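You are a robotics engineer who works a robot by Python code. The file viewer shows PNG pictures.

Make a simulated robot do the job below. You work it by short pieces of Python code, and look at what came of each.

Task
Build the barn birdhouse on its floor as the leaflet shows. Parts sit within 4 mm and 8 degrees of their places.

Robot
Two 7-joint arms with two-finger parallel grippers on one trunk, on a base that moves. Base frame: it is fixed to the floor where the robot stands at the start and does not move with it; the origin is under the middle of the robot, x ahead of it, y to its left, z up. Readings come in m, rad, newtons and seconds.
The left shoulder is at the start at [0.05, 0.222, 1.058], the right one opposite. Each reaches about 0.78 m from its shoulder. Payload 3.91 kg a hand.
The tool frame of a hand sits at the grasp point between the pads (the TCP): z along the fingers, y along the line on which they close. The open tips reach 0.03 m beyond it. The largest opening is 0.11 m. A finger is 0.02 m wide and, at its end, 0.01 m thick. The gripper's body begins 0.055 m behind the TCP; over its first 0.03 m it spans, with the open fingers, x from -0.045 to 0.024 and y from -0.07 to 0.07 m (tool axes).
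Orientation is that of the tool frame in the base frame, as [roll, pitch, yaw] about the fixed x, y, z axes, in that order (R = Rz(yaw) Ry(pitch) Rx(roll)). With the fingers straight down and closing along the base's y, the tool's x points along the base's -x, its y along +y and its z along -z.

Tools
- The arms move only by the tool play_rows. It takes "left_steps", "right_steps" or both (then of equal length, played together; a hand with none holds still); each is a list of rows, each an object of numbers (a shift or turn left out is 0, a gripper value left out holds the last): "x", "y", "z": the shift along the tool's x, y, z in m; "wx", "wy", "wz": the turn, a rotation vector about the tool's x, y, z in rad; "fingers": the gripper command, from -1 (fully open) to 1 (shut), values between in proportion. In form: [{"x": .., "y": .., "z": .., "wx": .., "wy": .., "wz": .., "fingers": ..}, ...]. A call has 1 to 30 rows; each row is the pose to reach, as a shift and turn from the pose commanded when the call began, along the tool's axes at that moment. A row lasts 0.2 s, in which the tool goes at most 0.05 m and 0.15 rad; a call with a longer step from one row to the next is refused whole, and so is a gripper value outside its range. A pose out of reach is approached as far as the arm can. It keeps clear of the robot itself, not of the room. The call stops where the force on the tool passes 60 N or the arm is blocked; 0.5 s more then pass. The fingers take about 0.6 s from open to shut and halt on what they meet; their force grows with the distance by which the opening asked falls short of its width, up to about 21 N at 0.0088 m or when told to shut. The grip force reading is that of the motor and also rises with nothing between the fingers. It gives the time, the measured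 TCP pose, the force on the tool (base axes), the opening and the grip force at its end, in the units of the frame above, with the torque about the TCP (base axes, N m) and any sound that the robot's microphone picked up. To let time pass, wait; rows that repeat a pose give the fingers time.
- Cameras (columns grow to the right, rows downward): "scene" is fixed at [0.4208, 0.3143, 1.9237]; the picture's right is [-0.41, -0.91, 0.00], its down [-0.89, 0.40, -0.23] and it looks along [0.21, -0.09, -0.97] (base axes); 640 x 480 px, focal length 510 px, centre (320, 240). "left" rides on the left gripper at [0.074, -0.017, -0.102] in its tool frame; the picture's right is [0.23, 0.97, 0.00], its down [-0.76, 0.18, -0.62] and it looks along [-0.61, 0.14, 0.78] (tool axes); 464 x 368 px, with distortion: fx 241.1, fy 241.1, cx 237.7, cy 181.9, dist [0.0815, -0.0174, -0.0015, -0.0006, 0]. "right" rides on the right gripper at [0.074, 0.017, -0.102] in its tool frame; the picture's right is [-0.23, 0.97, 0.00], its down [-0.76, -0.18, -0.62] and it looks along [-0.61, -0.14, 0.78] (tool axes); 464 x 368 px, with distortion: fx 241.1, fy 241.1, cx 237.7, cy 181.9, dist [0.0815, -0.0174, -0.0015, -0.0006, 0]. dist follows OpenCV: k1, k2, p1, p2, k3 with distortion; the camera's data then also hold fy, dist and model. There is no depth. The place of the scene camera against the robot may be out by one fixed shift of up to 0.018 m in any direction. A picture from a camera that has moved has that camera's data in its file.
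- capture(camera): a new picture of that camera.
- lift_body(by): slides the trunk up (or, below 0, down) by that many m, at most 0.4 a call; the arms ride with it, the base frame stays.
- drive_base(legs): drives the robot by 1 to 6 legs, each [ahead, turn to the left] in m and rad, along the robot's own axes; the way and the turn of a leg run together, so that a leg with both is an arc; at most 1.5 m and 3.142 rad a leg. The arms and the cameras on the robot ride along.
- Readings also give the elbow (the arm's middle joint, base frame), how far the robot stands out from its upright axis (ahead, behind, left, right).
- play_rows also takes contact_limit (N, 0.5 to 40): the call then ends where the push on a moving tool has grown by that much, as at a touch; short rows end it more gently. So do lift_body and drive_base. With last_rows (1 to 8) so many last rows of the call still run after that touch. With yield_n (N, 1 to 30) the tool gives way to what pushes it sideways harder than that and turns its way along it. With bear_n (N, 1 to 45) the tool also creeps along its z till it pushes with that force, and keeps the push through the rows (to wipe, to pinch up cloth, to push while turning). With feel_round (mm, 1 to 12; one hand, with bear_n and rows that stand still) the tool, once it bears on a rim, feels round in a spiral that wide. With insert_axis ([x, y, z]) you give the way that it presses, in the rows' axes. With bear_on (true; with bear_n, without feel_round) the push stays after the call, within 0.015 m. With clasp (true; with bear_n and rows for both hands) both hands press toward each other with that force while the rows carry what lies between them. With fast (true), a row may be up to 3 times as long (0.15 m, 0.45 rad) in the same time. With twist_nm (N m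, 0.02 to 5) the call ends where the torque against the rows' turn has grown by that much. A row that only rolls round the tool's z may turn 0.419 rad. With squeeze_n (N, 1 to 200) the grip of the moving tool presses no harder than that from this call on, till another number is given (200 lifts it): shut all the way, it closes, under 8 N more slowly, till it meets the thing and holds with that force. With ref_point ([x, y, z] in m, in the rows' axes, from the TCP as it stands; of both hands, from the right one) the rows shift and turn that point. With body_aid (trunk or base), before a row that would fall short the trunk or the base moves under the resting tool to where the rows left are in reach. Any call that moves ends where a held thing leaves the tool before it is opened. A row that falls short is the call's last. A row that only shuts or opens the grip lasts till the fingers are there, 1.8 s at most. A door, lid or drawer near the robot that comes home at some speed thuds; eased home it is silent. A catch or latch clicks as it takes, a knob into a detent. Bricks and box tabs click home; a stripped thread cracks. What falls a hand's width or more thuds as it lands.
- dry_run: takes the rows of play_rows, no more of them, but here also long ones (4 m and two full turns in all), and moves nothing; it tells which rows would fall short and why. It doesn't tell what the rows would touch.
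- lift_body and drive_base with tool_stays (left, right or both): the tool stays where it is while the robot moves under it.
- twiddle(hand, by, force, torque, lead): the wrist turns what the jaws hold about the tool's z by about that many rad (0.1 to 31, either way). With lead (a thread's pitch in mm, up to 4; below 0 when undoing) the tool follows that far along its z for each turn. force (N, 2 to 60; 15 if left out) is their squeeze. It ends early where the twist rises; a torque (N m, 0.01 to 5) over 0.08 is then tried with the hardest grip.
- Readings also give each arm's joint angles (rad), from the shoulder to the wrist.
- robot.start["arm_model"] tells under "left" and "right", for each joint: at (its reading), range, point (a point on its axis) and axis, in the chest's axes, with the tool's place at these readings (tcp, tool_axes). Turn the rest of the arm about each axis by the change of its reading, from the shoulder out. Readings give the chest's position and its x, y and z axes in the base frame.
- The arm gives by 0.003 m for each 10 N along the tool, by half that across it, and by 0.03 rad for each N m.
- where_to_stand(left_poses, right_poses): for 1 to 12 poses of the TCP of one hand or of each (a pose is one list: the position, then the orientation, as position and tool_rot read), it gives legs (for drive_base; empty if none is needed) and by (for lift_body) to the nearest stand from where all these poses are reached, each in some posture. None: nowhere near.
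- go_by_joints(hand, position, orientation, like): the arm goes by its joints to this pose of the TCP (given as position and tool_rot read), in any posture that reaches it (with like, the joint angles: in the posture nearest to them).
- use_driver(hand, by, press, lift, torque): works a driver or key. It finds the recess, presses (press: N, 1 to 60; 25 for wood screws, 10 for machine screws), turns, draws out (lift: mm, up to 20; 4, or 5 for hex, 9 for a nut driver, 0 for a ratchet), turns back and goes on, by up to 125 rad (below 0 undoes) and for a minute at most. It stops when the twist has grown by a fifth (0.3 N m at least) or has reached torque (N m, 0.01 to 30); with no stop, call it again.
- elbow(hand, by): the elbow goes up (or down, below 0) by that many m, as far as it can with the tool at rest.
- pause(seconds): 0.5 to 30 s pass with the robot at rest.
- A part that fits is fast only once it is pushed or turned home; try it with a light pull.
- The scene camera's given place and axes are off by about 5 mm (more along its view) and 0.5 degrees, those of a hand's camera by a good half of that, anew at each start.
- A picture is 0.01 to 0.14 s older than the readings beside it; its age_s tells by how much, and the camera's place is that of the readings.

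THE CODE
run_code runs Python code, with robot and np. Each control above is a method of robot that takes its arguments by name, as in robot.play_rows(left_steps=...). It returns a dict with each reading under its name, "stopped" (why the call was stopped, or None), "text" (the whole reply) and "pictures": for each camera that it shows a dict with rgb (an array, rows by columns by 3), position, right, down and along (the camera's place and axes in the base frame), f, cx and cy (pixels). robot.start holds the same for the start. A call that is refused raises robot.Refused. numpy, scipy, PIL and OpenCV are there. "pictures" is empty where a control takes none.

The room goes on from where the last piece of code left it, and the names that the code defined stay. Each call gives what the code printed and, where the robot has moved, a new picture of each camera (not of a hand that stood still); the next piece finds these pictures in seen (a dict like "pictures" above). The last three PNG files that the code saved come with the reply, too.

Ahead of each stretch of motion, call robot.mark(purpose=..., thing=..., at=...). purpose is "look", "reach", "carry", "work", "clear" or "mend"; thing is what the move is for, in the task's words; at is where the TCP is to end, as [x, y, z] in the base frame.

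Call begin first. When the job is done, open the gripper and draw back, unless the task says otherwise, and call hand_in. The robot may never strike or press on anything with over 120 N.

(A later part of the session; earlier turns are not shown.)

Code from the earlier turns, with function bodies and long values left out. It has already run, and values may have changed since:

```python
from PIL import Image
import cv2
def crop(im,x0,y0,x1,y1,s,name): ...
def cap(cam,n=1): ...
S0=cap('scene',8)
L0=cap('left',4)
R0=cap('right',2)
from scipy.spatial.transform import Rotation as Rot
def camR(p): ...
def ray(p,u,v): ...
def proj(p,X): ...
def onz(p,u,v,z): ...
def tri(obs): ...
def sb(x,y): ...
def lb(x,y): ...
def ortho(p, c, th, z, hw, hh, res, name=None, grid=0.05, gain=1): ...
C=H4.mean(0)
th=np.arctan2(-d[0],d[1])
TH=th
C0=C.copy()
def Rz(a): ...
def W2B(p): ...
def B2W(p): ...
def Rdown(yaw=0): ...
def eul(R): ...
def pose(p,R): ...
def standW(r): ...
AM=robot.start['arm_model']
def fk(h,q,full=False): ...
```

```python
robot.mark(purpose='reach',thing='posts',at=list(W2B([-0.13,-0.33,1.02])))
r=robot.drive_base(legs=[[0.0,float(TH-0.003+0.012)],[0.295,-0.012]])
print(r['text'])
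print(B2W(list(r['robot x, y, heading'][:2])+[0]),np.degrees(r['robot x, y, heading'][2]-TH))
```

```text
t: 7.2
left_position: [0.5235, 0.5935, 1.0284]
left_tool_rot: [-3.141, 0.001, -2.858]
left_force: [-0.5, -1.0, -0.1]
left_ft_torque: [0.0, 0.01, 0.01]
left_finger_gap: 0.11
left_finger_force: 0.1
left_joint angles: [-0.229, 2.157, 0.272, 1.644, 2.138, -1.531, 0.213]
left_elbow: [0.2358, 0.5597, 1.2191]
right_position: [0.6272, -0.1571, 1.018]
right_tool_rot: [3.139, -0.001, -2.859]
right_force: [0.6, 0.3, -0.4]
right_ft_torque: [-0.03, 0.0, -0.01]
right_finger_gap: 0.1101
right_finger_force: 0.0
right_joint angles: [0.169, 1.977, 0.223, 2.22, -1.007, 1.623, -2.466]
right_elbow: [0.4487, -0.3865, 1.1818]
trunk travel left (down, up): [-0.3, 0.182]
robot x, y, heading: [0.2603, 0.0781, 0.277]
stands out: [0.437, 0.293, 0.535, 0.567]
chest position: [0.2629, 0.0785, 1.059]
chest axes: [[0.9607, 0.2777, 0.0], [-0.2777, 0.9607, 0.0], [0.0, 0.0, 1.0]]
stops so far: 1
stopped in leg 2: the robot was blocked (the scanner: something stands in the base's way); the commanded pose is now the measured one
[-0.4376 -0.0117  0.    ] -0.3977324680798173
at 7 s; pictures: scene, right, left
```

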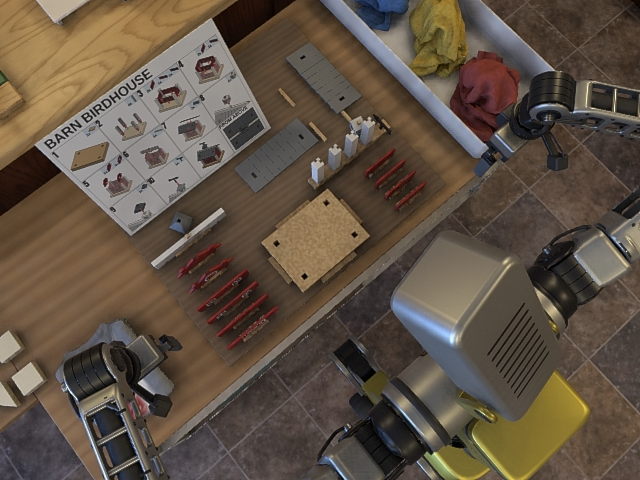

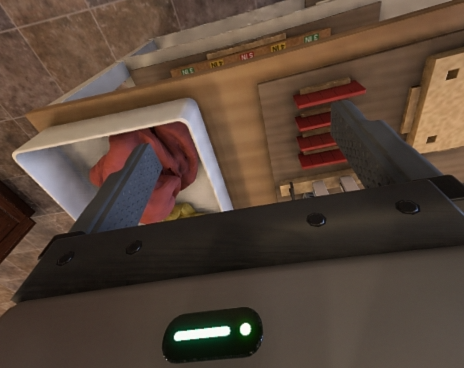

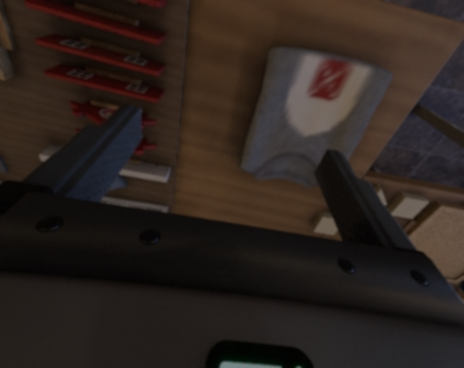

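```python
ST=r
def meas(h,r=None):
    r=r or ST
    return np.array(r[h+'_position'],float),Rot.from_euler('xyz',r[h+'_tool_rot']).as_matrix()
def snap(cam,n=3):
    L=[]
    for i in range(n):
        r=robot.capture(camera=cam); p=r['pictures'][cam]; L.append(p['rgb'].astype(np.float32))
    p=dict(p); p['rgb']=np.clip(np.mean(L,0)+.5,0,255).astype(np.uint8); p['cam']=cam
    p['keys']=list(r.keys())
    if cam!='scene':
        p['tp'],p['tR']=meas(cam); p['gap']=ST[cam+'_finger_gap']
    return p
R1=snap('right'); L1=snap('left'); S1=snap('scene')
print(R1['keys'])
print(r['right_position'],r['right_tool_rot'])
for p in (R1,L1):
    print((p['position']-p['tp'])@p['tR'],'\n',(p['tR'].T@camR(p)).T)
def boxedges(c,half,R=np.eye(3)):
    import itertools
    E=[]
    for ax in range(3):
        o=[i for i in range(3) if i!=ax]
        for s1 in(-1,1):
            for s2 in(-1,1):
                a=np.zeros(3);a[o[0]]=s1*half[o[0]];a[o[1]]=s2*half[o[1]];b=a.copy();a[ax]=-half[ax];b[ax]=half[ax]
                E.append((np.array(c)+R@a,np.array(c)+R@b))
    return E
def view(p,box=None,s=3,E=(),pts=(),name='a.png',gain=1.0,gamma=1.0,tick=20):
    im=p['rgb']; x0,y0,x1,y1=box or (0,0,im.shape[1],im.shape[0])
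    x0=max(0,int(x0));y0=max(0,int(y0));x1=min(int(x1),im.shape[1]);y1=min(int(y1),im.shape[0])
    c=cv2.resize(im[y0:y1,x0:x1],None,fx=s,fy=s,interpolation=cv2.INTER_CUBIC)
    c=np.clip(255*(np.clip(c/255.*gain,0,1))**gamma,0,255).astype(np.uint8)
    T=lambda q:((q-[x0,y0]+.5)*s-.5)
    for a,b in E:
        q=T(proj(p,np.linspace(a,b,6)))
        cv2.polylines(c,[np.round(q*16).astype(np.int32)],False,(0,255,0),1,cv2.LINE_AA,4)
    for X in pts:
        q=T(proj(p,X))[0]; cv2.circle(c,tuple(np.round(q*16).astype(int)),32,(0,255,255),-1,cv2.LINE_AA,4)
    if tick:
        for x in range((x0//tick+1)*tick,x1,tick):
            j=int((x-x0+.5)*s); cv2.line(c,(j,0),(j,8),(255,255,0),1); cv2.putText(c,str(x),(j-12,20),0,.4,(255,255,0),1)
        for y in range((y0//tick+1)*tick,y1,tick):
            i=int((y-y0+.5)*s); cv2.line(c,(0,i),(8,i),(255,255,0),1); cv2.putText(c,str(y),(10,i+4),0,.4,(255,255,0),1)
    if name: Image.fromarray(c).save(name)
    return c
def fingerE(p):
    E=[]
    for sg in(-1,1): E+=boxedges(p['tp']+p['tR']@np.array([0,sg*(p['gap']/2+0.005),0.0]),[0.01,0.005,0.03],p['tR'])
    return E
view(R1,(40,30,464,260),3.5,fingerE(R1),name='a.png',gamma=.7);
view(L1,(0,0,440,260),3.5,fingerE(L1),name='b.png',gamma=.6);
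```

```text
['stopped', 'text', 'taken', 'pictures']
[0.6272, -0.1571, 1.018] [3.139, -0.001, -2.859]
[ 0.0735  0.0163 -0.1012] 
 [[-0.2288  0.9734  0.0001]
 [-0.7608 -0.1788 -0.6238]
 [-0.6072 -0.1428  0.7816]]
[ 0.0739 -0.0173 -0.1021] 
 [[ 0.2256  0.9741  0.001 ]
 [-0.7614  0.1769 -0.6236]
 [-0.6077  0.14    0.7817]]
at 7 s; pictures: a.png, b.png
```

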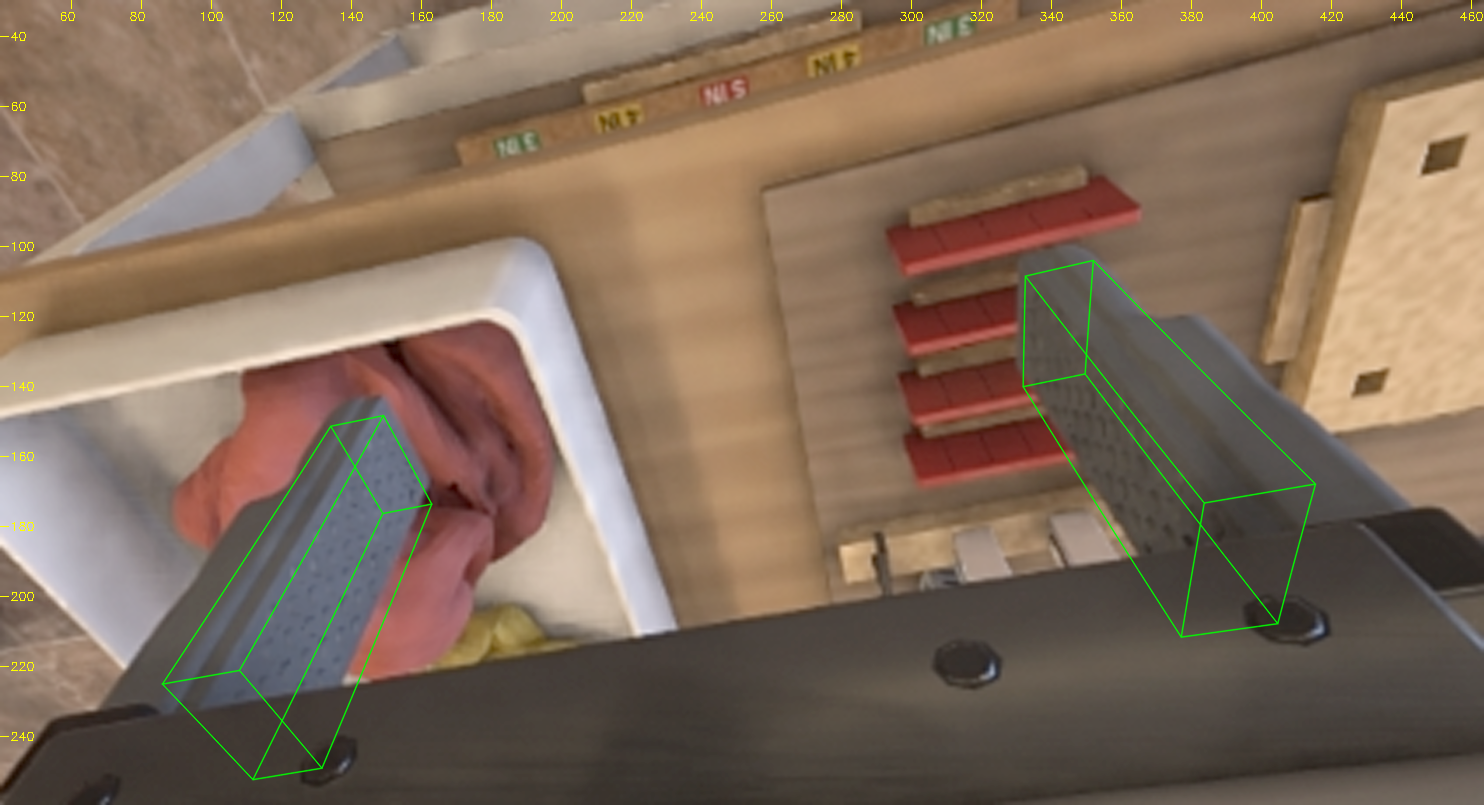

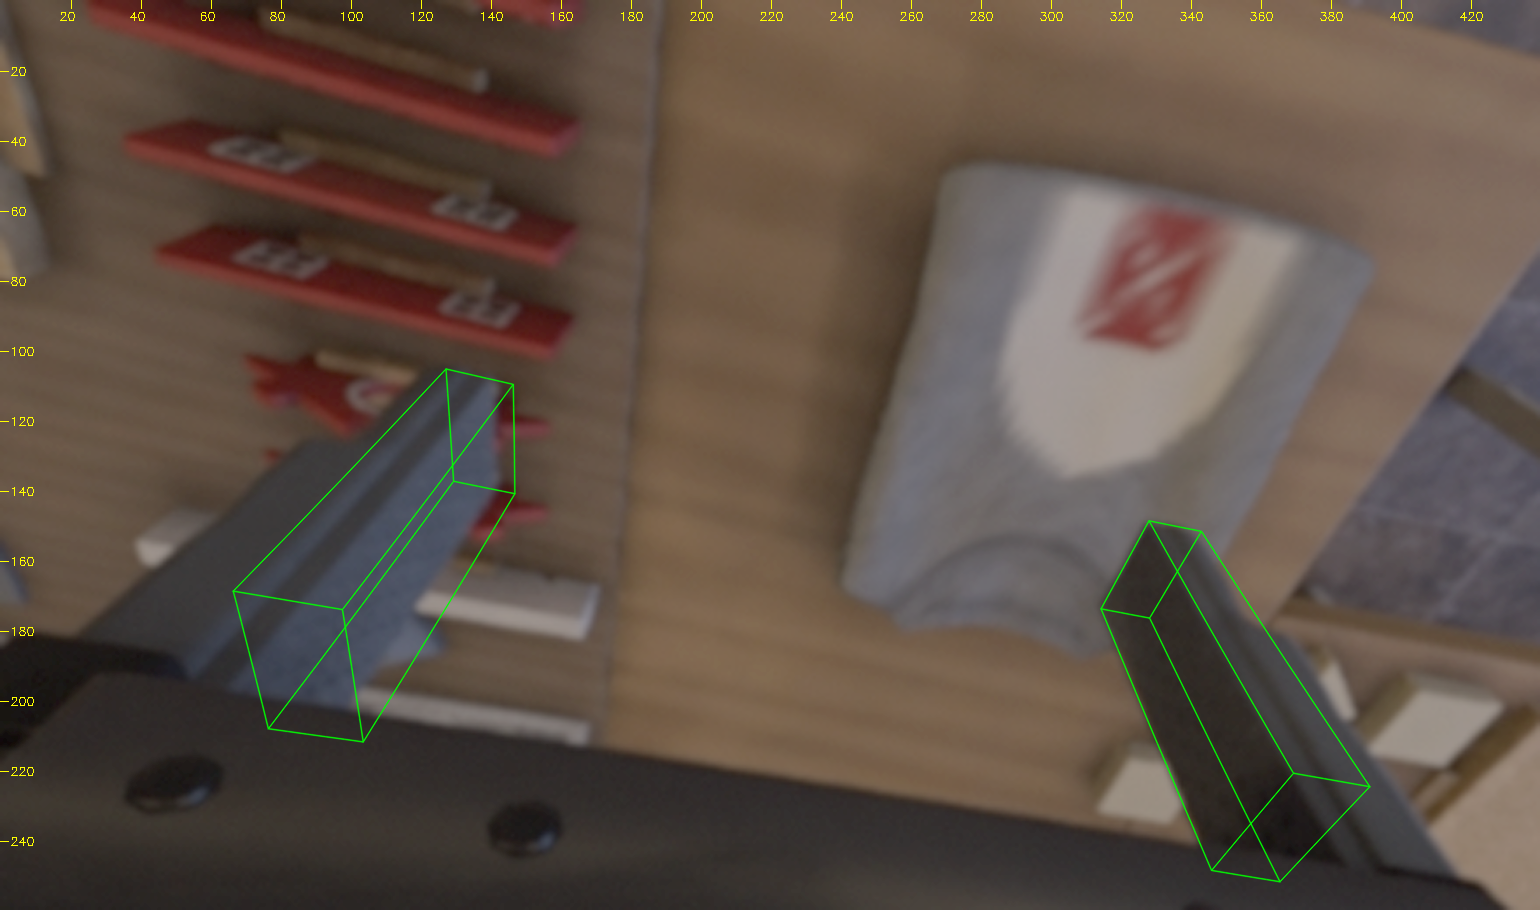

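```python
from scipy.spatial.transform import Slerp
def fcmd(gap): return float(np.clip(1-gap/0.055,-1,1))
def mkpath(p0,R0,g0,wps,v=0.04,w=0.135,rad=0.03,ease=True):
    """wps: list of (pos,R,gap or None); returns list of (pos,R,gap)"""
    Ps=[np.array(p0,float)]+[np.array(x[0],float) for x in wps]; Rs=[R0]+[x[1] for x in wps]
    Gs=[g0]
    for x in wps: Gs.append(Gs[-1] if x[2] is None else x[2])
    n=len(Ps)-1; t=np.linspace(0,n,n*200+1)
    P=np.stack([np.interp(t,np.arange(n+1),[p[k] for p in Ps]) for k in range(3)],1)
    for i in range(1,n):
        la=np.linalg.norm(Ps[i]-Ps[i-1]); lb_=np.linalg.norm(Ps[i+1]-Ps[i])
        if la<1e-5 or lb_<1e-5: continue
        rr=rad[i-1] if hasattr(rad,'__len__') else rad
        fa=min(rr/la,.5); fb=min(rr/lb_,.5)
        if rr<=0: continue
        A=Ps[i]+(Ps[i-1]-Ps[i])*fa; B=Ps[i]+(Ps[i+1]-Ps[i])*fb
        m=(t>i-fa)&(t<i+fb); s=np.where(t[m]<i,.5*(t[m]-(i-fa))/fa,.5+.5*(t[m]-i)/fb)[:,None]
        P[m]=(1-s)**2*A+2*s*(1-s)*Ps[i]+s*s*B
    RR=Slerp(np.arange(n+1),Rot.from_matrix(np.array(Rs)))(t)
    G=np.interp(t,np.arange(n+1),Gs)
    vs=np.array(v if hasattr(v,'__len__') else [v]*n); seg=np.minimum(t[:-1].astype(int),n-1)
    dc=np.maximum.reduce([np.linalg.norm(np.diff(P,axis=0),axis=1)/vs[seg],(RR[:-1].inv()*RR[1:]).magnitude()/w,np.abs(np.diff(G))/0.03])+1e-9
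    c=np.r_[0,np.cumsum(dc)]; T=c[-1]
    if ease and T>1.5:
        N=int(np.ceil(T+1.0)); wts=np.ones(N); wts[0]=.6; wts[-1]=.4
    else:
        N=max(1,int(np.ceil(T))); wts=np.ones(N)
    cs=np.cumsum(wts)/wts.sum()*T
    idx=np.clip(np.searchsorted(c,cs-1e-9),0,len(t)-1); idx[-1]=len(t)-1
    return [(P[i],RR[i].as_matrix(),G[i]) for i in idx]
def torows(p0,R0,path,grip=True):
    rows=[]
    for p,R,g in path:
        d=R0.T@(p-p0); wv=Rot.from_matrix(R0.T@R).as_rotvec()
        row=dict(x=d[0],y=d[1],z=d[2],wx=wv[0],wy=wv[1],wz=wv[2])
        if grip: row['fingers']=fcmd(g)
        rows.append({k:float(x) for k,x in row.items()})
    return rows
GAP={'left':0.11,'right':0.11}
LOG=[]
def report(r,hs):
    for h in hs:
        p,R=meas(h,r); Rw=Rz(TH).T@R
        yaw=np.degrees(np.arctan2(-Rw[1,0],-Rw[0,0]))
        print(h,'t',r['t'],'W',B2W(p)*1000,'yaw %.2f'%yaw,'zdir',Rw[:,2].round(4),'F',(np.array(r[h+'_force'])@Rz(TH)).round(1),'gap',r[h+'_finger_gap'],r[h+'_finger_force'],'q',r[h+'_joint angles'])
    ex=[l for l in r['text'].split('\n') if not l.startswith(('t:','left_','right_','trunk','robot x','stands','chest','stops so'))]
    if ex: print('  !!',ex)
def play(steps,**kw):
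    global ST
    r=robot.play_rows(**{h+'_steps':s for h,s in steps.items()},**kw); ST=r; LOG.append(r); report(r,list(steps)); return r
def plan(h,wps,**kw):
    p0,R0=meas(h)
    ww=[(W2B(x[0]),x[1],x[2] if len(x)>2 else None) for x in wps]
    path=mkpath(p0,R0,GAP[h],ww,**kw)
    return torows(p0,R0,path,grip=any(x[2] is not None for x in ww)),path[-1][2]
def go(h,wps,dry=False,opts={},**kw):
    rows,g=plan(h,wps,**kw)
    if dry:
        r=robot.dry_run(**{h+'_steps':rows[:30]}); print(len(rows),r['text']); return r
    assert len(rows)<=30,len(rows)
    GAP[h]=g
    return play({h:rows},**opts)
def sa(x,y): return (S0,270+(x+.5)/8-.5,30+(y+.5)/8-.5)
for nm,top,bot in [('P1',(381,1113),(383,1228)),('P2',(517,1003),(510,1130)),('P3',(655,893),(637,1024)),('P4',(792,787),(765,920))]:
    b=onz(*sa(*bot),0.745); d=ray(*sa(*top)); o=S0['position']; k=((b-o)[:2]@d[:2])/(d[:2]@d[:2])
    print(nm,B2W(b),(o+k*d)[2])
report(ST,['left','right'])
go('right',[([0.02,-0.15,0.95],Rdown(0),0.08)],dry=True);
```

```text
P1 [ 0.1042 -0.0956  0.745 ] 0.8415616020759578
P2 [ 0.1031 -0.1457  0.745 ] 0.8449128398461068
P3 [ 0.1039 -0.1982  0.745 ] 0.8421496263430506
P4 [ 0.1041 -0.2511  0.745 ] 0.8385016598045549
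left t 7.2 W [ -40.5498  409.3324 1028.4   ] yaw -0.02 zdir [ 0.001  -0.0006 -1.    ] F [-0.8 -0.8 -0.1] gap 0.11 0.1 q [-0.229, 2.157, 0.272, 1.644, 2.138, -1.531, 0.213]
right t 7.2 W [-151.2765 -340.2632 1018.    ] yaw -0.08 zdir [-0.001   0.0026 -1.    ] F [ 0.7  0.1 -0.4] gap 0.1101 0.0 q [0.169, 1.977, 0.223, 2.22, -1.007, 1.623, -2.466]
  !! ["stopped in leg 2: the robot was blocked (the scanner: something stands in the base's way); the commanded pose is now the measured one"]
8 every row is in reach
at 7 s; pictures: scene
```

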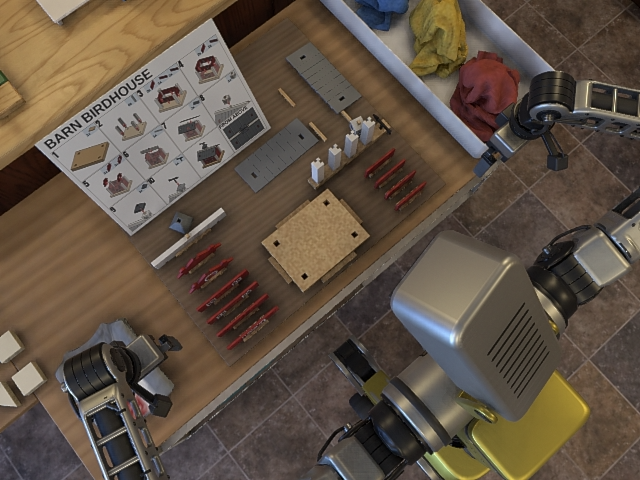

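```python
robot.mark(purpose='reach',thing='post',at=list(W2B([0.116,-0.107,0.84])))
go('right',[([0.01,-0.14,0.945],Rdown(0))])
R2=snap('right')
print((R2['position']-R2['tp'])@R2['tR'],'\n',(R2['tR'].T@camR(R2)).T)
view(R2,(0,0,464,260),3.2,name='a.png',gamma=.8);
```

```text
right t 9.4 W [   8.8132 -139.3669  943.9   ] yaw -0.08 zdir [-0.001   0.0026 -1.    ] F [ 0.7  1.  -0.2] gap 0.1101 0.1 q [-1.157, 2.562, 1.276, 1.721, -1.237, 1.464, -2.068]
  !! ["right joints allow a turn about the tool's z of: [5.061, -0.873]"]
[ 0.0748  0.0184 -0.1022] 
 [[-0.2278  0.9737 -0.0007]
 [-0.7605 -0.1784 -0.6243]
 [-0.608  -0.1417  0.7811]]
at 9 s; pictures: scene, right, a.png
```

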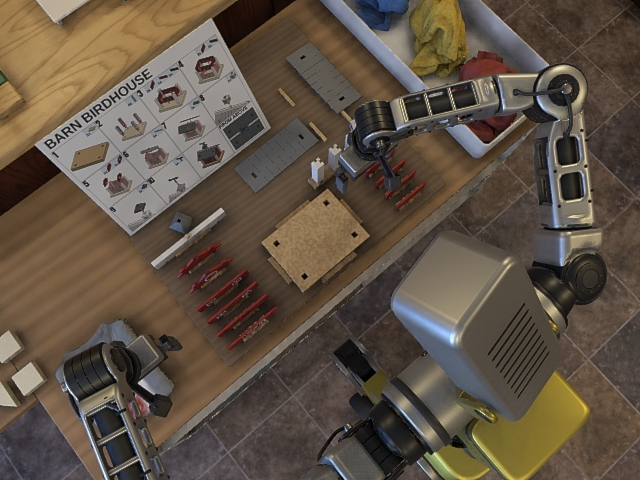

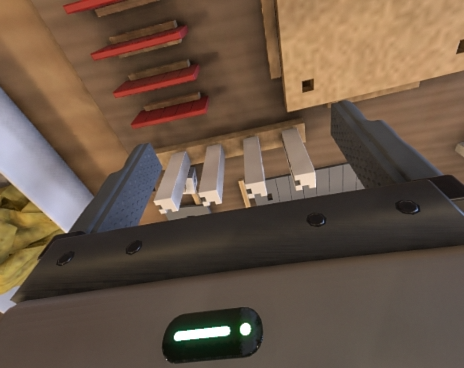

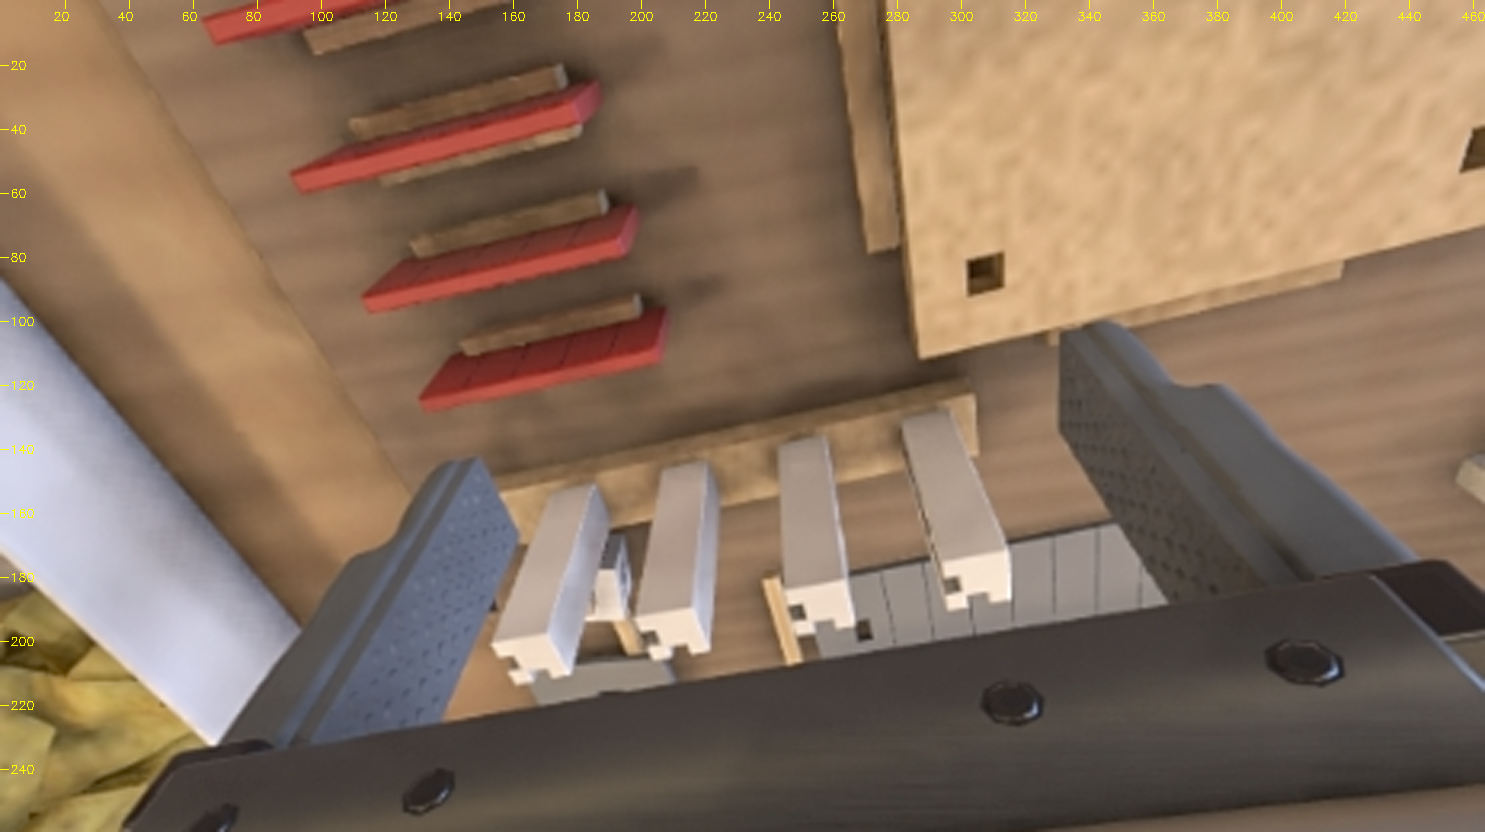

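```python
L2=snap('left',1)
print(L1['position'],L2['position'],L1['along'],L2['along'],L1['right'],L2['right'])
print(LOG[-1]['text'])
print(robot.capture(camera='right')['text'])
for p in (R0,R1,R2): print(p['position'],p['right'],p['along'])
```

```text
[0.4573 0.5562 1.1304] [0.4573 0.5562 1.1305] [ 0.5451  0.3042 -0.7812] [ 0.5453  0.3044 -0.781 ] [-0.4892  0.8721 -0.0018] [-0.4892  0.8722 -0.0017]
t: 9.4
left_position: [0.5235, 0.5936, 1.0285]
left_tool_rot: [-3.141, 0.001, -2.858]
left_force: [0.1, 0.2, 0.1]
left_ft_torque: [0.0, 0.01, -0.03]
left_finger_gap: 0.11
left_finger_force: 0.0
left_joint angles: [-0.227, 2.157, 0.272, 1.646, 2.138, -1.531, 0.213]
left_elbow: [0.2358, 0.5597, 1.2191]
right_position: [0.7246, 0.0806, 0.9439]
right_tool_rot: [3.139, -0.001, -2.859]
right_force: [0.4, 1.2, -0.2]
right_ft_torque: [0.0, 0.02, -0.04]
right_finger_gap: 0.1101
right_finger_force: 0.1
right_joint angles: [-1.157, 2.562, 1.276, 1.721, -1.237, 1.464, -2.068]
right_elbow: [0.6475, -0.1983, 1.1563]
right joints allow a turn about the tool's z of: [5.061, -0.873]
trunk travel left (down, up): [-0.3, 0.182]
robot x, y, heading: [0.2603, 0.0781, 0.277]
stands out: [0.49, 0.293, 0.535, 0.437]
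chest position: [0.2629, 0.0785, 1.0591]
chest axes: [[0.9607, 0.2777, 0.0], [-0.2777, 0.9607, -0.0001], [0.0, 0.0001, 1.0]]
stops so far: 1
taken
[ 0.21   -0.3105  1.1189] [0.2282 0.9736 0.0035] [ 0.6059 -0.1392 -0.7833]
[ 0.5523 -0.1622  1.1193] [-0.0517  0.9986  0.0022] [ 0.6216  0.0339 -0.7826]
[0.6478 0.0772 1.0462] [-0.0527  0.9986  0.003 ] [ 0.6221  0.0352 -0.7821]
at 9 s; pictures: none, as the robot has not moved
```

```python
def chest(r): return np.array(r['chest position']),np.array(r['chest axes']).T
for rr,pp,h in [(robot.start,R0,'right'),(r,R1,'right'),(LOG[-1],R2,'right'),(robot.start,L0,'left'),(r,L1,'left')]:
    cp,cR=chest(rr); t,R=fk(h,rr[h+'_joint angles']); t=cp+cR@t; R=cR@R
    tp,tR=meas(h,rr)
    print(h,'fk-meas',(t-tp)*1000,Rot.from_matrix(tR.T@R).as_rotvec()*1000,'cam in meas',(pp['position']-tp)@tR*1000,'cam in fk',(pp['position']-t)@R*1000)
```

```text
right fk-meas [-1.3662  0.2864 -0.5285] [-0.689   0.1282 -0.1825] cam in meas [  74.209    16.6175 -100.6152] cam in fk [  72.8521   16.4169 -101.1232]
right fk-meas [-1.6031  0.465   0.6181] [-1.8059 -0.7046  0.3594] cam in meas [  73.4525   16.2503 -101.1848] cam in fk [  71.979    15.5114 -100.5938]
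right fk-meas [-0.6164  0.3867  0.5684] [ 0.6482 -0.4263  2.4514] cam in meas [  74.8041   18.4152 -102.1778] cam in fk [  74.3205   17.6229 -101.654 ]
left fk-meas [-0.8984 -0.5028 -0.775 ] [-1.3335  0.1282  2.1761] cam in meas [  74.4481  -17.6678 -102.1152] cam in fk [  73.525   -17.1906 -102.9049]
left fk-meas [-1.1366  0.7973  0.1359] [-1.1708  1.0626  0.1012] cam in meas [  73.8905  -17.3474 -102.0637] cam in fk [  73.1312  -18.3194 -101.8701]
at 9 s; pictures: none, as the robot has not moved
```

```python
lib=r'''
from scipy.ndimage import map_coordinates
def _orth(M):
    U,_,Vt=np.linalg.svd(M); return U@Vt
MOUNT={'right':(np.array([0.0742,0.0171,-0.1018]),_orth(np.array([[-0.228,0.9736,0],[-0.7606,-0.1782,-0.6242],[-0.6077,-0.1423,0.7813]]).T)),
       'left':(np.array([0.0742,-0.0171,-0.1018]),_orth(np.array([[0.228,0.9736,0],[-0.7606,0.1782,-0.6242],[-0.6077,0.1423,0.7813]]).T))}
RW=Rz(TH)
def rv(v): return Rot.from_rotvec(v).as_matrix()
V={}
PAR={}; SIG={}; PRI={}
def setp(n,val,sig):
    PAR[n]=np.atleast_1d(np.array(val,float)).copy(); PRI[n]=PAR[n].copy(); SIG[n]=np.ones(len(PAR[n]))*np.array(sig,float)
def addview(name,p,objs=()):
    v=dict(p); v.pop('raw',None); v['name']=name; v['objs']=list(objs)
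    if 'dist' in p:
        h=p['cam']; mp,mR=MOUNT[h]
        R2=_orth(camR(p))@mR.T; p2=p['position']-R2@mp
        Rm=_orth(R2+p['tR']); pm=(p2+p['tp'])/2
        v['P0']=B2W(pm); v['R0']=RW.T@Rm
        setp('v_'+name,np.zeros(6),[5e-4]*3+[1e-3]*3)
    else:
        v['cam']='scene'; v['P0']=B2W(p['position']); v['R0']=RW.T@_orth(camR(p))
    v['im']=cv2.GaussianBlur(np.sqrt(p['rgb'].astype(np.float32)*255),(0,0),0.6)
    V[name]=v; return v
def tcpW(v,Q=None):
    Q=Q or PAR; d=Q['v_'+v['name']]; return v['P0']+d[:3],rv(d[3:])@v['R0']
def camW(v,Q=None):
    Q=Q or PAR; m=Q['m_'+v['cam']]
    if v['cam']=='scene': return v['P0']+m[:3],v['R0']@rv(m[3:])
    t,R=tcpW(v,Q); mp,mR=MOUNT[v['cam']]
    return t+R@(mp+m[:3]),R@mR@rv(m[3:])
def cv_(v,Q=None):
    c,R=camW(v,Q); o={k:v[k] for k in('f','fy','cx','cy','dist','rgb') if k in v}
    o.update(position=c,right=R[:,0],down=R[:,1],along=R[:,2]); return o
# geometry: an object gives (edges Nx2x3, faces list)
def prism(poly,z0,z1,R=np.eye(3),t=np.zeros(3),bottom=True,faces=True):
    poly=np.array(poly,float); n=len(poly)
    A=np.c_[poly,np.full(n,z0)]@R.T+t; B=np.c_[poly,np.full(n,z1)]@R.T+t
    E=[np.stack([B,np.roll(B,-1,0)],1),np.stack([A,B],1)]
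    if bottom: E.append(np.stack([A,np.roll(A,-1,0)],1))
    F=[A,B]+[np.array([A[i],A[(i+1)%n],B[(i+1)%n],B[i]]) for i in range(n)] if faces else []
    return np.concatenate(E),F
def rect(a,b,c=(0,0)): return np.array([[a,b],[-a,b],[-a,-b],[a,-b]])+c
def loop(poly,z,R=np.eye(3),t=np.zeros(3)):
    B=np.c_[np.array(poly,float),np.full(len(poly),z)]@R.T+t; return np.stack([B,np.roll(B,-1,0)],1),[]
def join(*gs): return np.concatenate([g[0] for g in gs]),sum([g[1] for g in gs],[])
OBJ={}
def geom(names,v,Q): return join(*[OBJ[n](Q,v) for n in names])
def inpoly(q,poly):
    x,y=q[:,0],q[:,1]; ins=np.zeros(len(q),bool)
    for (x1,y1),(x2,y2) in zip(poly,np.roll(poly,-1,0)):
        if y1!=y2: ins^=((y1>y)!=(y2>y))&(x<(x2-x1)*(y-y1)/(y2-y1)+x1)
    return ins
def hidden(c,X,F,eps=6e-4):
    D=X-c; L=np.linalg.norm(D,axis=1); D=D/L[:,None]; hid=np.zeros(len(X),bool)
    for f in F:
        n=np.sum(np.cross(f-f[0],np.roll(f,-1,0)-f[0]),0); nn=np.linalg.norm(n)
        if nn<1e-12: continue
        n/=nn; den=D@n; den=np.where(abs(den)<1e-9,1e-9,den); s=((f[0]-c)@n)/den
        m=(s>0)&(s<L-eps)&~hid
        if not m.any(): continue
        k=[i for i in range(3) if i!=np.argmax(abs(n))]
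        hid[np.where(m)[0]]|=inpoly((c+D[m]*s[m,None])[:,k],f[:,k])
    return hid
def fingF(v):
    t,R=tcpW(v); g=v['gap']/2; F=[]
    for s in(-1,1):
        F+=prism(rect(0.0125,0.0065,(0,s*(g+0.005))),-0.06,0.0325,R,t)[1]+prism(rect(0.0135,0.010,(0,s*(g+0.009))),-0.06,0.012,R,t)[1]
    return F
BODY={'right':np.array([[-5,290],[40,232],[80,227],[170,217],[425,174],[470,170],[470,400],[-5,400]]),
      'left':np.array([[-5,176],[50,181],[62,192],[170,207],[400,242],[435,247],[470,280],[470,400],[-5,400]])}
def samples(v,names,step=3.0,occ=()):
    cam=cv_(v); E,F=geom(names,v,PAR)
    if occ: F=F+geom(list(occ),v,PAR)[1]
    front=((E-cam['position'])@cam['along']>0.02).all(1)
    qa=proj(cam,E[:,0]); qb=proj(cam,E[:,1]); n=np.clip(np.linalg.norm(qa-qb,axis=1)/step,1,200).astype(int)*front
    si=np.repeat(np.arange(len(E)),n); tt=np.concatenate([(np.arange(k)+.5)/k for k in n if k]) if n.sum() else np.zeros(0)
    X=E[si,0]*(1-tt[:,None])+E[si,1]*tt[:,None]; q=proj(cam,X)
    H,W=v['rgb'].shape[:2]; ok=(q[:,0]>3)&(q[:,0]<W-4)&(q[:,1]>3)&(q[:,1]<H-4)
    if v['cam']!='scene': F=F+fingF(v); ok&=~inpoly(q,BODY[v['cam']])
    for m in v.get('mask',[]): ok&=~inpoly(q,np.array(m,float))
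    ok[ok]=~hidden(cam['position'],X[ok],F)
    si,tt,X,q=si[ok],tt[ok],X[ok],q[ok]
    d=proj(cam,X+1e-3*(E[si,1]-E[si,0]))-q; d/=np.linalg.norm(d,axis=1)[:,None]+1e-12
    return si,tt,q,d,np.linalg.norm(qa-qb,axis=1)[si]
def measure(v,names,rng=3,thr=3.0,sep=None,occ=()):
    si,tt,q,d,ln=samples(v,names,1.0,occ)
    if len(si)==0: return None
    nrm=np.stack([-d[:,1],d[:,0]],1)
    from scipy.spatial import cKDTree
    sep=sep or (3.5 if v['cam']=='left' else 2.5)
    keep=(np.minimum(tt,1-tt)*ln>1.2)
    for i,j in cKDTree(q).query_pairs(sep):
        if si[i]!=si[j] and abs(d[i]@d[j])>0.8 and 0.3<abs((q[i]-q[j])@nrm[i]): keep[i]=keep[j]=False
    keep&=(np.arange(len(si))%2==0)
    si,tt,q,d,nrm=si[keep],tt[keep],q[keep],d[keep],nrm[keep]
    if len(si)==0: return None
    s=np.arange(-rng-1,rng+1.01,0.25); prof=0
    for a in(-0.8,0,0.8):
        pts=q[:,None]+nrm[:,None]*s[None,:,None]+a*d[:,None]
        prof=prof+np.stack([map_coordinates(v['im'][...,c],[pts[...,1],pts[...,0]],order=1,mode='nearest') for c in range(3)],-1)/3
    g=np.linalg.norm(prof[:,4:]-prof[:,:-4],axis=2); sc=s[2:-2]
    g=cv2.GaussianBlur(g.astype(np.float32),(7,1),1.5)
    loc=np.zeros_like(g,bool); loc[:,1:-1]=(g[:,1:-1]>=g[:,:-2])&(g[:,1:-1]>g[:,2:])
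    k=np.argmax(g*loc*np.exp(-.5*(sc/(rng*.6))**2),1); I=np.arange(len(k)); ok=loc[I,k]&(g[I,k]>thr); k=np.clip(k,1,len(sc)-2)
    a,b,c=g[I,k-1],g[I,k],g[I,k+1]; off=sc[k]+0.25*np.clip(.5*(a-c)/np.minimum(a-2*b+c,-1e-6),-1,1)
    return dict(si=si[ok],tt=tt[ok],q=(q+nrm*off[:,None])[ok],n=nrm[ok],w=np.clip(b[ok]/12,0.3,1),names=list(names))
def resid(v,M,Q):
    E=geom(M['names'],v,Q)[0]; X=E[M['si'],0]*(1-M['tt'][:,None])+E[M['si'],1]*M['tt'][:,None]
    return ((proj(cv_(v,Q),X)-M['q'])*M['n']).sum(1)
def fit(views,free,rngs=(4,2.5,1.5),sig=0.8,pose=True,pts=(),verbose=True,extra=None):
    free=list(free)+([f'v_{n}' for n in views if V[n]['cam']!='scene'] if pose else [])
    idx=[(n,i) for n in free for i in range(len(PAR[n])) if SIG[n][i]>0]
    sg=np.array([SIG[n][i] for n,i in idx]); pr=np.array([PRI[n][i] for n,i in idx])
    def Qof(x):
        Q={k:a.copy() for k,a in PAR.items()}
        for (n,i),a in zip(idx,pr+x*sg): Q[n][i]=a
        return Q
    for rng in rngs:
        Ms={n:(measure(V[n],V[n]['objs'],rng,occ=V[n].get('occ',())) if rng and V[n]['objs'] else None) for n in views}
        Ms={n:M for n,M in Ms.items() if M is not None and len(M['si'])}
        x=(np.array([PAR[n][i] for n,i in idx])-pr)/sg
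        def other(Q):
            o=[(proj(cv_(V[vn],Q),f(Q))[0]-[a,b])/s_ for vn,f,a,b,s_ in pts]
            if extra: o.append(extra(Q))
            return np.concatenate(o) if o else np.zeros(0)
        for it in range(3):
            Q=Qof(x); r0={n:resid(V[n],M,Q) for n,M in Ms.items()}; o0=other(Q)
            J={n:np.zeros((len(r0[n]),len(x))) for n in Ms}; Jo=np.zeros((len(o0),len(x)))
            for j,(pn,i) in enumerate(idx):
                Q[pn][i]+=sg[j]*1e-3
                for n,M in Ms.items():
                    if pn.startswith('v_') and pn!='v_'+n: continue
                    if pn.startswith('m_') and pn!='m_'+V[n]['cam']: continue
                    J[n][:,j]=(resid(V[n],M,Q)-r0[n])/1e-3
                if len(o0): Jo[:,j]=(other(Q)-o0)/1e-3
                Q[pn][i]-=sg[j]*1e-3
            for irls in range(6):
                Hh=np.eye(len(x))+Jo.T@Jo; gr=x+Jo.T@o0
                for n,M in Ms.items():
                    rr=r0[n]+(J[n]@dx if irls else 0); cnt=np.bincount(M['si'])[M['si']]
                    w=M['w']/(1+(rr/max(0.4,rng/4))**2)/(sig**2)/(1+cnt/15.)*4
                    Hh+=J[n].T@(J[n]*w[:,None]); gr=gr+J[n].T@(w*r0[n])
                dx=-np.linalg.solve(Hh,gr)
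            x=x+dx
        PAR.update(Qof(x))
    sd=np.sqrt(np.diag(np.linalg.inv(Hh)))*sg; SD={}
    for (n,i),a in zip(idx,sd): SD.setdefault(n,np.zeros(len(PAR[n])))[i]=a
    if verbose:
        print({n:(len(M['si']),round(float(np.median(abs(resid(V[n],M,PAR)))),2)) for n,M in Ms.items()})
        for n in free:
            if n in SD and (verbose>1 or not n.startswith('v_') or n=='v_'+views[-1]): print(' ',n,(PAR[n]*1000).round(1),'+-',(SD[n]*1000).round(1))
    return SD
def show(vn,box=None,s=3,names=None,name='a.png',gamma=.75,tick=20,pts=(),gain=1.0):
    v=V[vn]; c=view(cv_(v),box,s,name=None,gamma=gamma,tick=tick,pts=pts,gain=gain); x0,y0=(max(0,int(box[0])),max(0,int(box[1]))) if box else (0,0)
    names=v['objs'] if names is None else names
    if names:
        q=samples(v,names,max(1.0,6/s),v.get('occ',()))[2]
        for a in (q-[x0,y0]+.5)*s-.5: cv2.circle(c,tuple(np.round(a*16).astype(int)),14,(0,255,0),-1,cv2.LINE_AA,4)
    if name: Image.fromarray(c).save(name)
    return c
'''
open('lib.py','w').write(lib); exec(lib)
setp('m_right',np.zeros(6),[3e-3]*3+[5e-3]*3); setp('m_left',np.zeros(6),[3e-3]*3+[5e-3]*3); setp('m_scene',np.zeros(6),[.012]*3+[.009]*3)
setp('floor',[0,0,0.755,0],[.02,.02,.02,.03]); setp('floor_d',[.077,.103,.051,.077,.0058,.02],[.003,.003,.003,.003,.002,.01])
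def fl(Q): f=Q['floor']; return Rz(f[3]),f[:3]
def o_floor(Q,v):
    R,t=fl(Q); a,b,hu,hv,hs,tk=Q['floor_d']
    g=prism(rect(a,b),-tk,0,R,t,bottom=False)
    return join(g,*[loop(rect(hs,hs,(i*hu,j*hv)),0,R,t) for i in(-1,1) for j in(-1,1)])
OBJ['floor']=o_floor
setp('post_d',[.012,.0045,.006,.095],[.002,.002,.002,.01])
def postpoly(Q):
    w,g,d,H=Q['post_d']
    return [[w,w],[-w,w],[-w,-w],[-g,-w],[-g,-w+d],[g,-w+d],[g,-w],[w,-w],[w,-g],[w-d,-g],[w-d,g],[w,g]]
def mkpost(n):
    def f(Q,v):
        x=Q[n]; return prism(postpoly(Q),-Q['post_d'][3],0,Rz(x[3])@rv([x[4],x[5],0]),x[:3])
    OBJ[n]=f
for i in range(4):
    setp(f'P{i+1}',[0.116,-0.107-0.052*i,0.842,0,0,0],[.01,.01,.01,.03,.003,.003]); mkpost(f'P{i+1}')
posts=['P1','P2','P3','P4']
S0['cam']='scene'
L0['cam']='left'; L0['tp'],L0['tR']=meas('left',robot.start); L0['gap']=0.11
addview('S0',S0,['floor']+posts); addview('R1',R1,['floor']); addview('R2',R2,['floor']+posts); addview('L0',L0,['floor'])
show('R2',(130,0,464,230),4);
show('S0',(250,100,400,300),5,name='b.png');
```

```text
at 9 s; pictures: a.png, b.png
```

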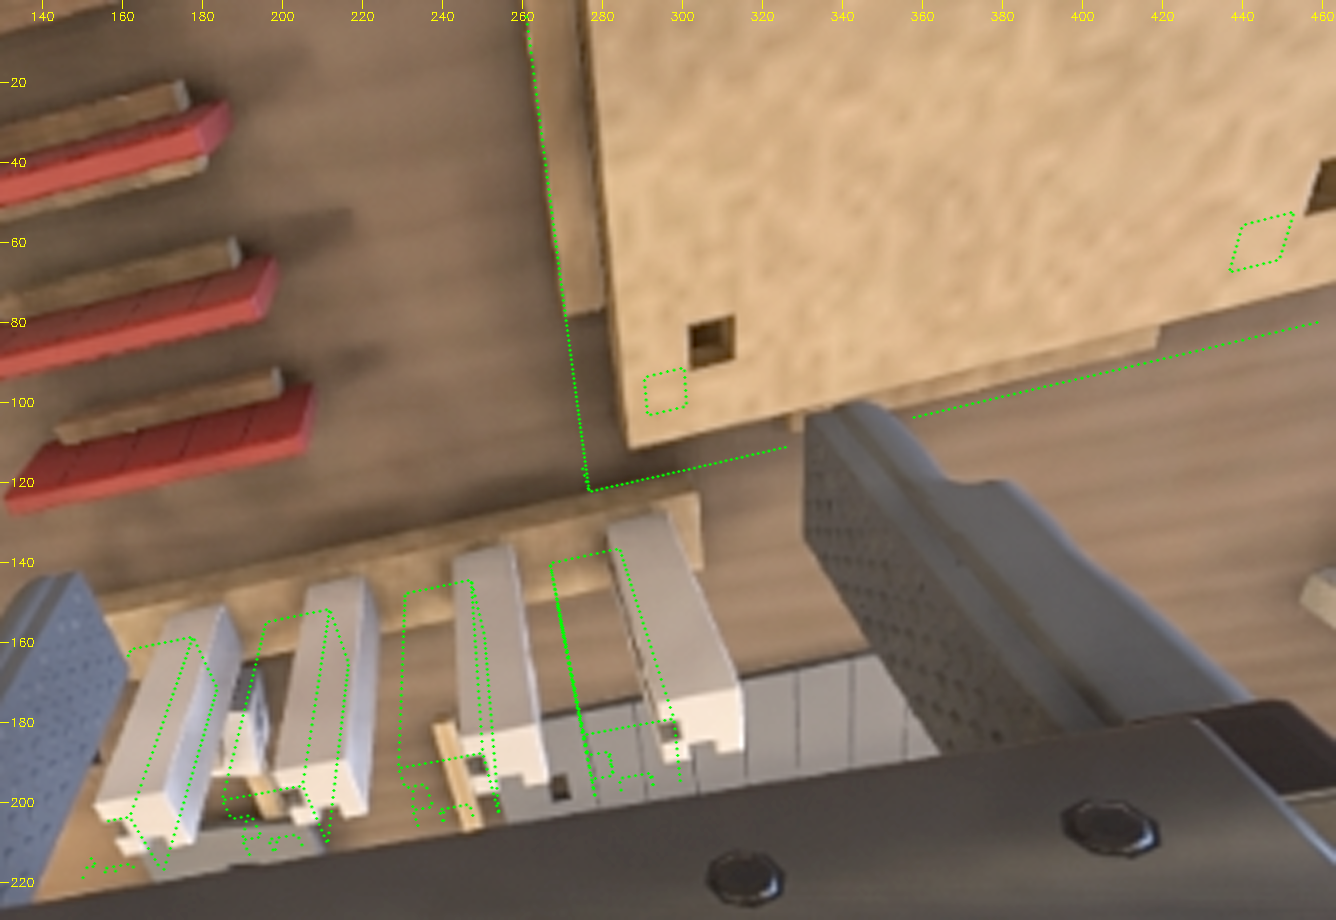

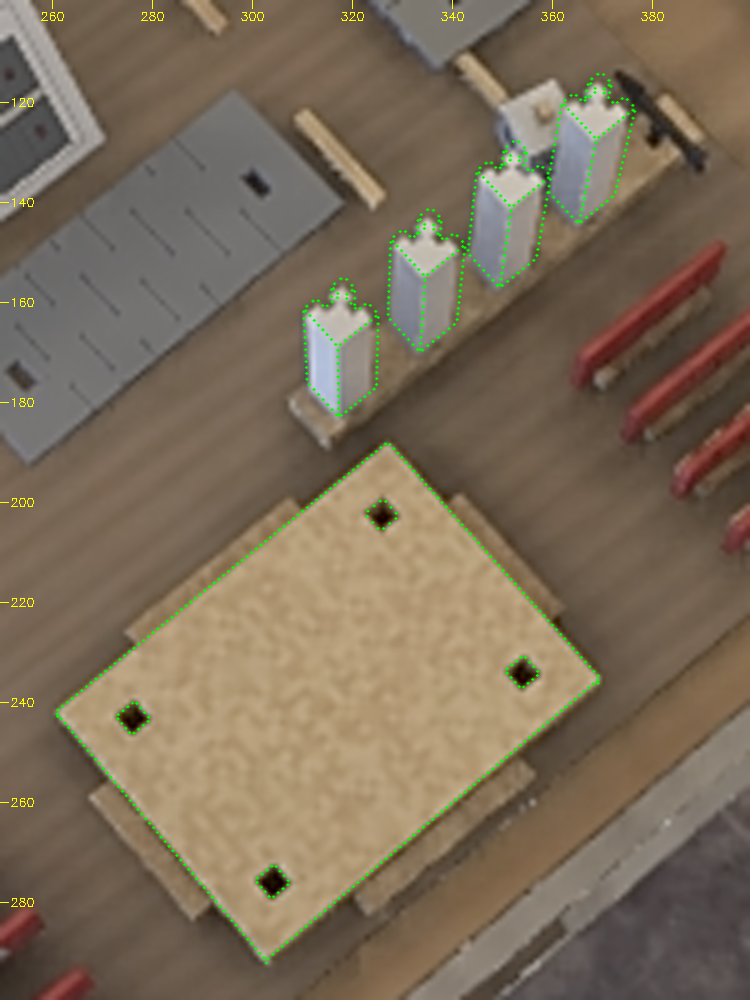

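```python
def hole(i,j): return lambda Q:(lambda R,t:t+R@[i*Q['floor_d'][2],j*Q['floor_d'][3],0])(*fl(Q))
def fcorner(i,j): return lambda Q:(lambda R,t:t+R@[i*Q['floor_d'][0],j*Q['floor_d'][1],0])(*fl(Q))
def pc(n,i,j): return lambda Q:Q[n][:3]+Rz(Q[n][3])@[i*Q['post_d'][0],j*Q['post_d'][0],0]
pts=[('R2',hole(1,-1),307.6,85.1,.7),('R2',fcorner(1,-1),286.9,111.6,.7),('R2',pc('P1',-1,1),315.1,169.6,.7),('R2',pc('P1',-1,-1),293.9,173.9,.7),('R2',pc('P4',-1,-1),153.9,200.9,.7),
('R2',pc('P2',-1,1),264.7,180.4,1),('R2',pc('P3',-1,1),216,189,1),
('R1',hole(-1,-1),451.9,73.6,.7),('R1',hole(1,-1),431.1,138.8,.7),('L0',hole(-1,1),129.7,160,1),('L0',hole(1,1),145.3,201.7,1),('L0',fcorner(-1,-1),17,151.3,1)]
for (i,j),xy in {(-1,1):(657,985),(1,1):(546,854),(1,-1):(745,690),(-1,-1):(858,818)}.items(): pts.append(('S0',hole(i,j),*sb(*xy)[1:],.4))
for n,xy in [('P1',(381,1113)),('P2',(517,1003)),('P3',(655,893)),('P4',(792,787))]: pts.append(('S0',pc(n,-1,1),*sa(*xy)[1:],.7))
fr=['m_scene','m_right','m_left','floor','floor_d','post_d']+posts
fit(['S0','R1','L0','R2'],fr,rngs=(0,0),pts=pts,verbose=False)
fit(['S0','R1','L0','R2'],fr,rngs=(3,2,1.5),verbose=2)
show('R2',(130,0,464,230),4);
```

```text
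{'S0': (297, 0.15), 'R1': (53, 0.06), 'L0': (44, 0.06), 'R2': (436, 0.11)}
  m_scene [ 1.3 -0.7 -6.  -7.3 -0.2 -4. ] +- [4.7 4.9 4.5 4.1 3.6 3.2]
  m_right [-3.7 -5.5  0.1 -1.   3.4 -4.1] +- [2.2 2.2 2.1 3.3 2.2 2.4]
  m_left [-0.4  0.4  3.2  3.5  3.8 -1.6] +- [2.4 2.3 2.3 4.1 3.8 3.1]
  floor [ -7.9   6.9 760.1   1.5] +- [2.3 2.1 2.5 2.9]
  floor_d [ 76.1 101.7  50.8  76.1   6.1  20. ] +- [ 0.3  0.4  0.3  0.3  0.1 10. ]
  post_d [10.3  3.4  4.9 95.8] +- [0.1 0.2 0.2 0.8]
  P1 [104.  -94.4 852.6   2.    1.1  -0.4] +- [ 2.4  2.2  2.4 14.4  2.6  2.5]
  P2 [ 104.5 -145.   852.1   -5.5   -0.4    1.5] +- [ 2.4  2.2  2.4 12.9  2.4  2.6]
  P3 [ 104.7 -196.1  851.9  -18.3   -0.8    0. ] +- [ 2.5  2.3  2.5 12.   2.4  2.5]
  P4 [ 104.9 -247.1  851.5  -14.7   -0.4   -0.6] +- [ 2.5  2.4  2.5 12.2  2.5  2.5]
  v_R1 [-0.5 -0.  -0.2 -0.2  0.6  0.6] +- [0.5 0.5 0.5 1.  1.  1. ]
  v_L0 [ 0.   0.  -0.1  0.1  0.1  0.1] +- [0.5 0.5 0.5 1.  1.  1. ]
  v_R2 [ 0.6 -0.1  0.2  0.3 -0.6 -0.4] +- [0.5 0.5 0.5 0.9 1.  1. ]
at 9 s; pictures: a.png
```

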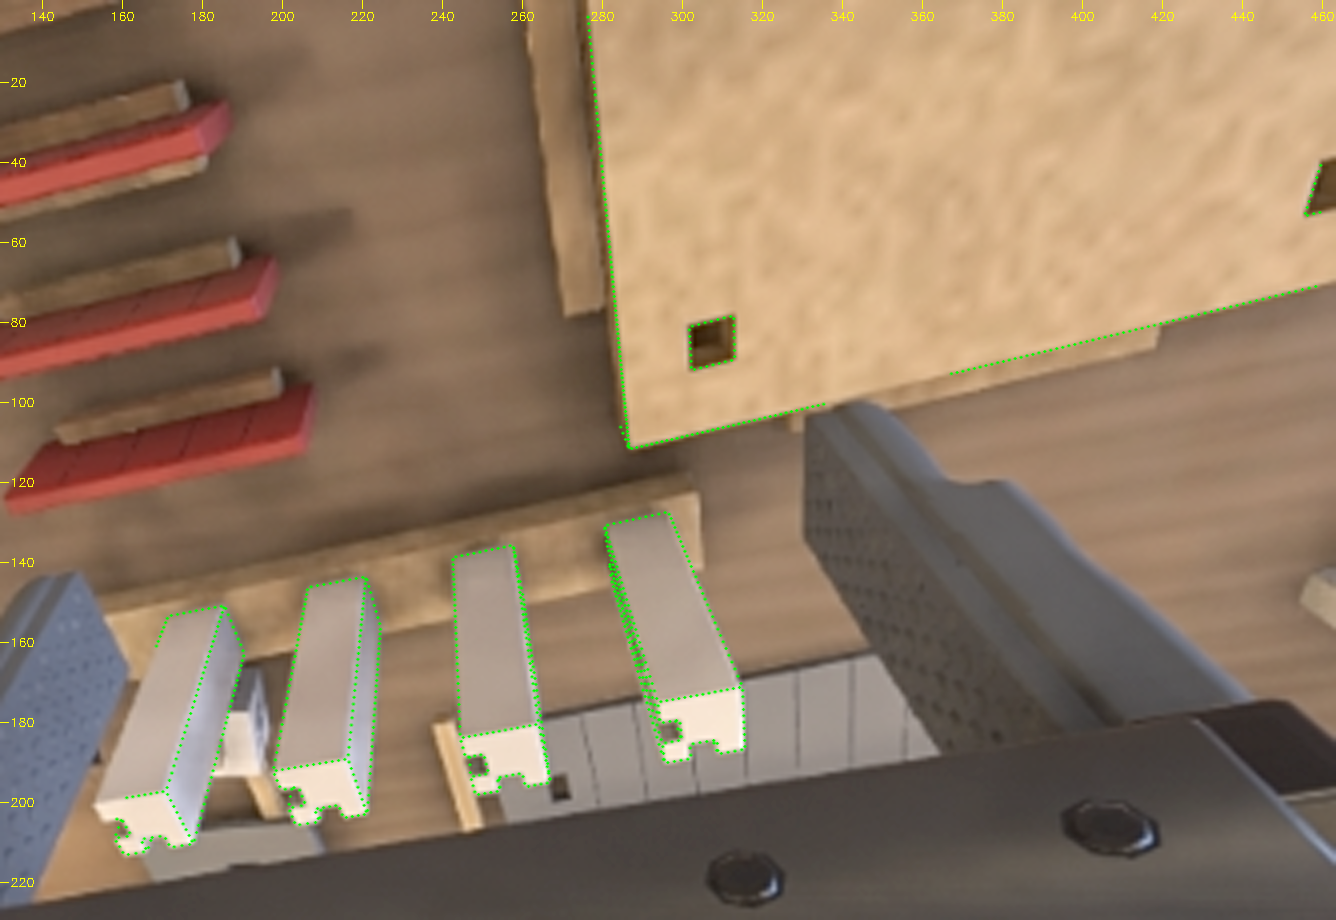

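```python
setp('pad',[0.01,-0.01,0.03,0.0],[.0007,.0007,.0007,.0003])
def o_pad(Q,v):
    t,R=tcpW(v,Q); a,b,z,dy=Q['pad']; E=[]
    for s in(-1,1):
        y=s*(v['gap']/2+dy)
        E+=[[[b,y,z-.003],[b,y,-0.02]],[[b+.003,y,z],[a-.003,y,z]],[[a,y,z-.003],[a,y,-0.02]]]
    return np.array(E)@R.T+t,[]
OBJ['pad']=o_pad
def padview(vn,name):
    v=V[vn]; E=o_pad(PAR,v)[0]; cam=cv_(v); cs=[]
    for k in(1,4):
        q=proj(cam,E[k,0])[0].round()
        cs.append(view(cam,(q[0]-45,q[1]-50,q[0]+45,q[1]+50),8,E,name=None,gamma=.6,tick=10))
    Image.fromarray(np.concatenate(cs,1)).save(name)
padview('R2','a.png'); padview('L0','b.png')
```

```text
at 9 s; pictures: a.png, b.png
```

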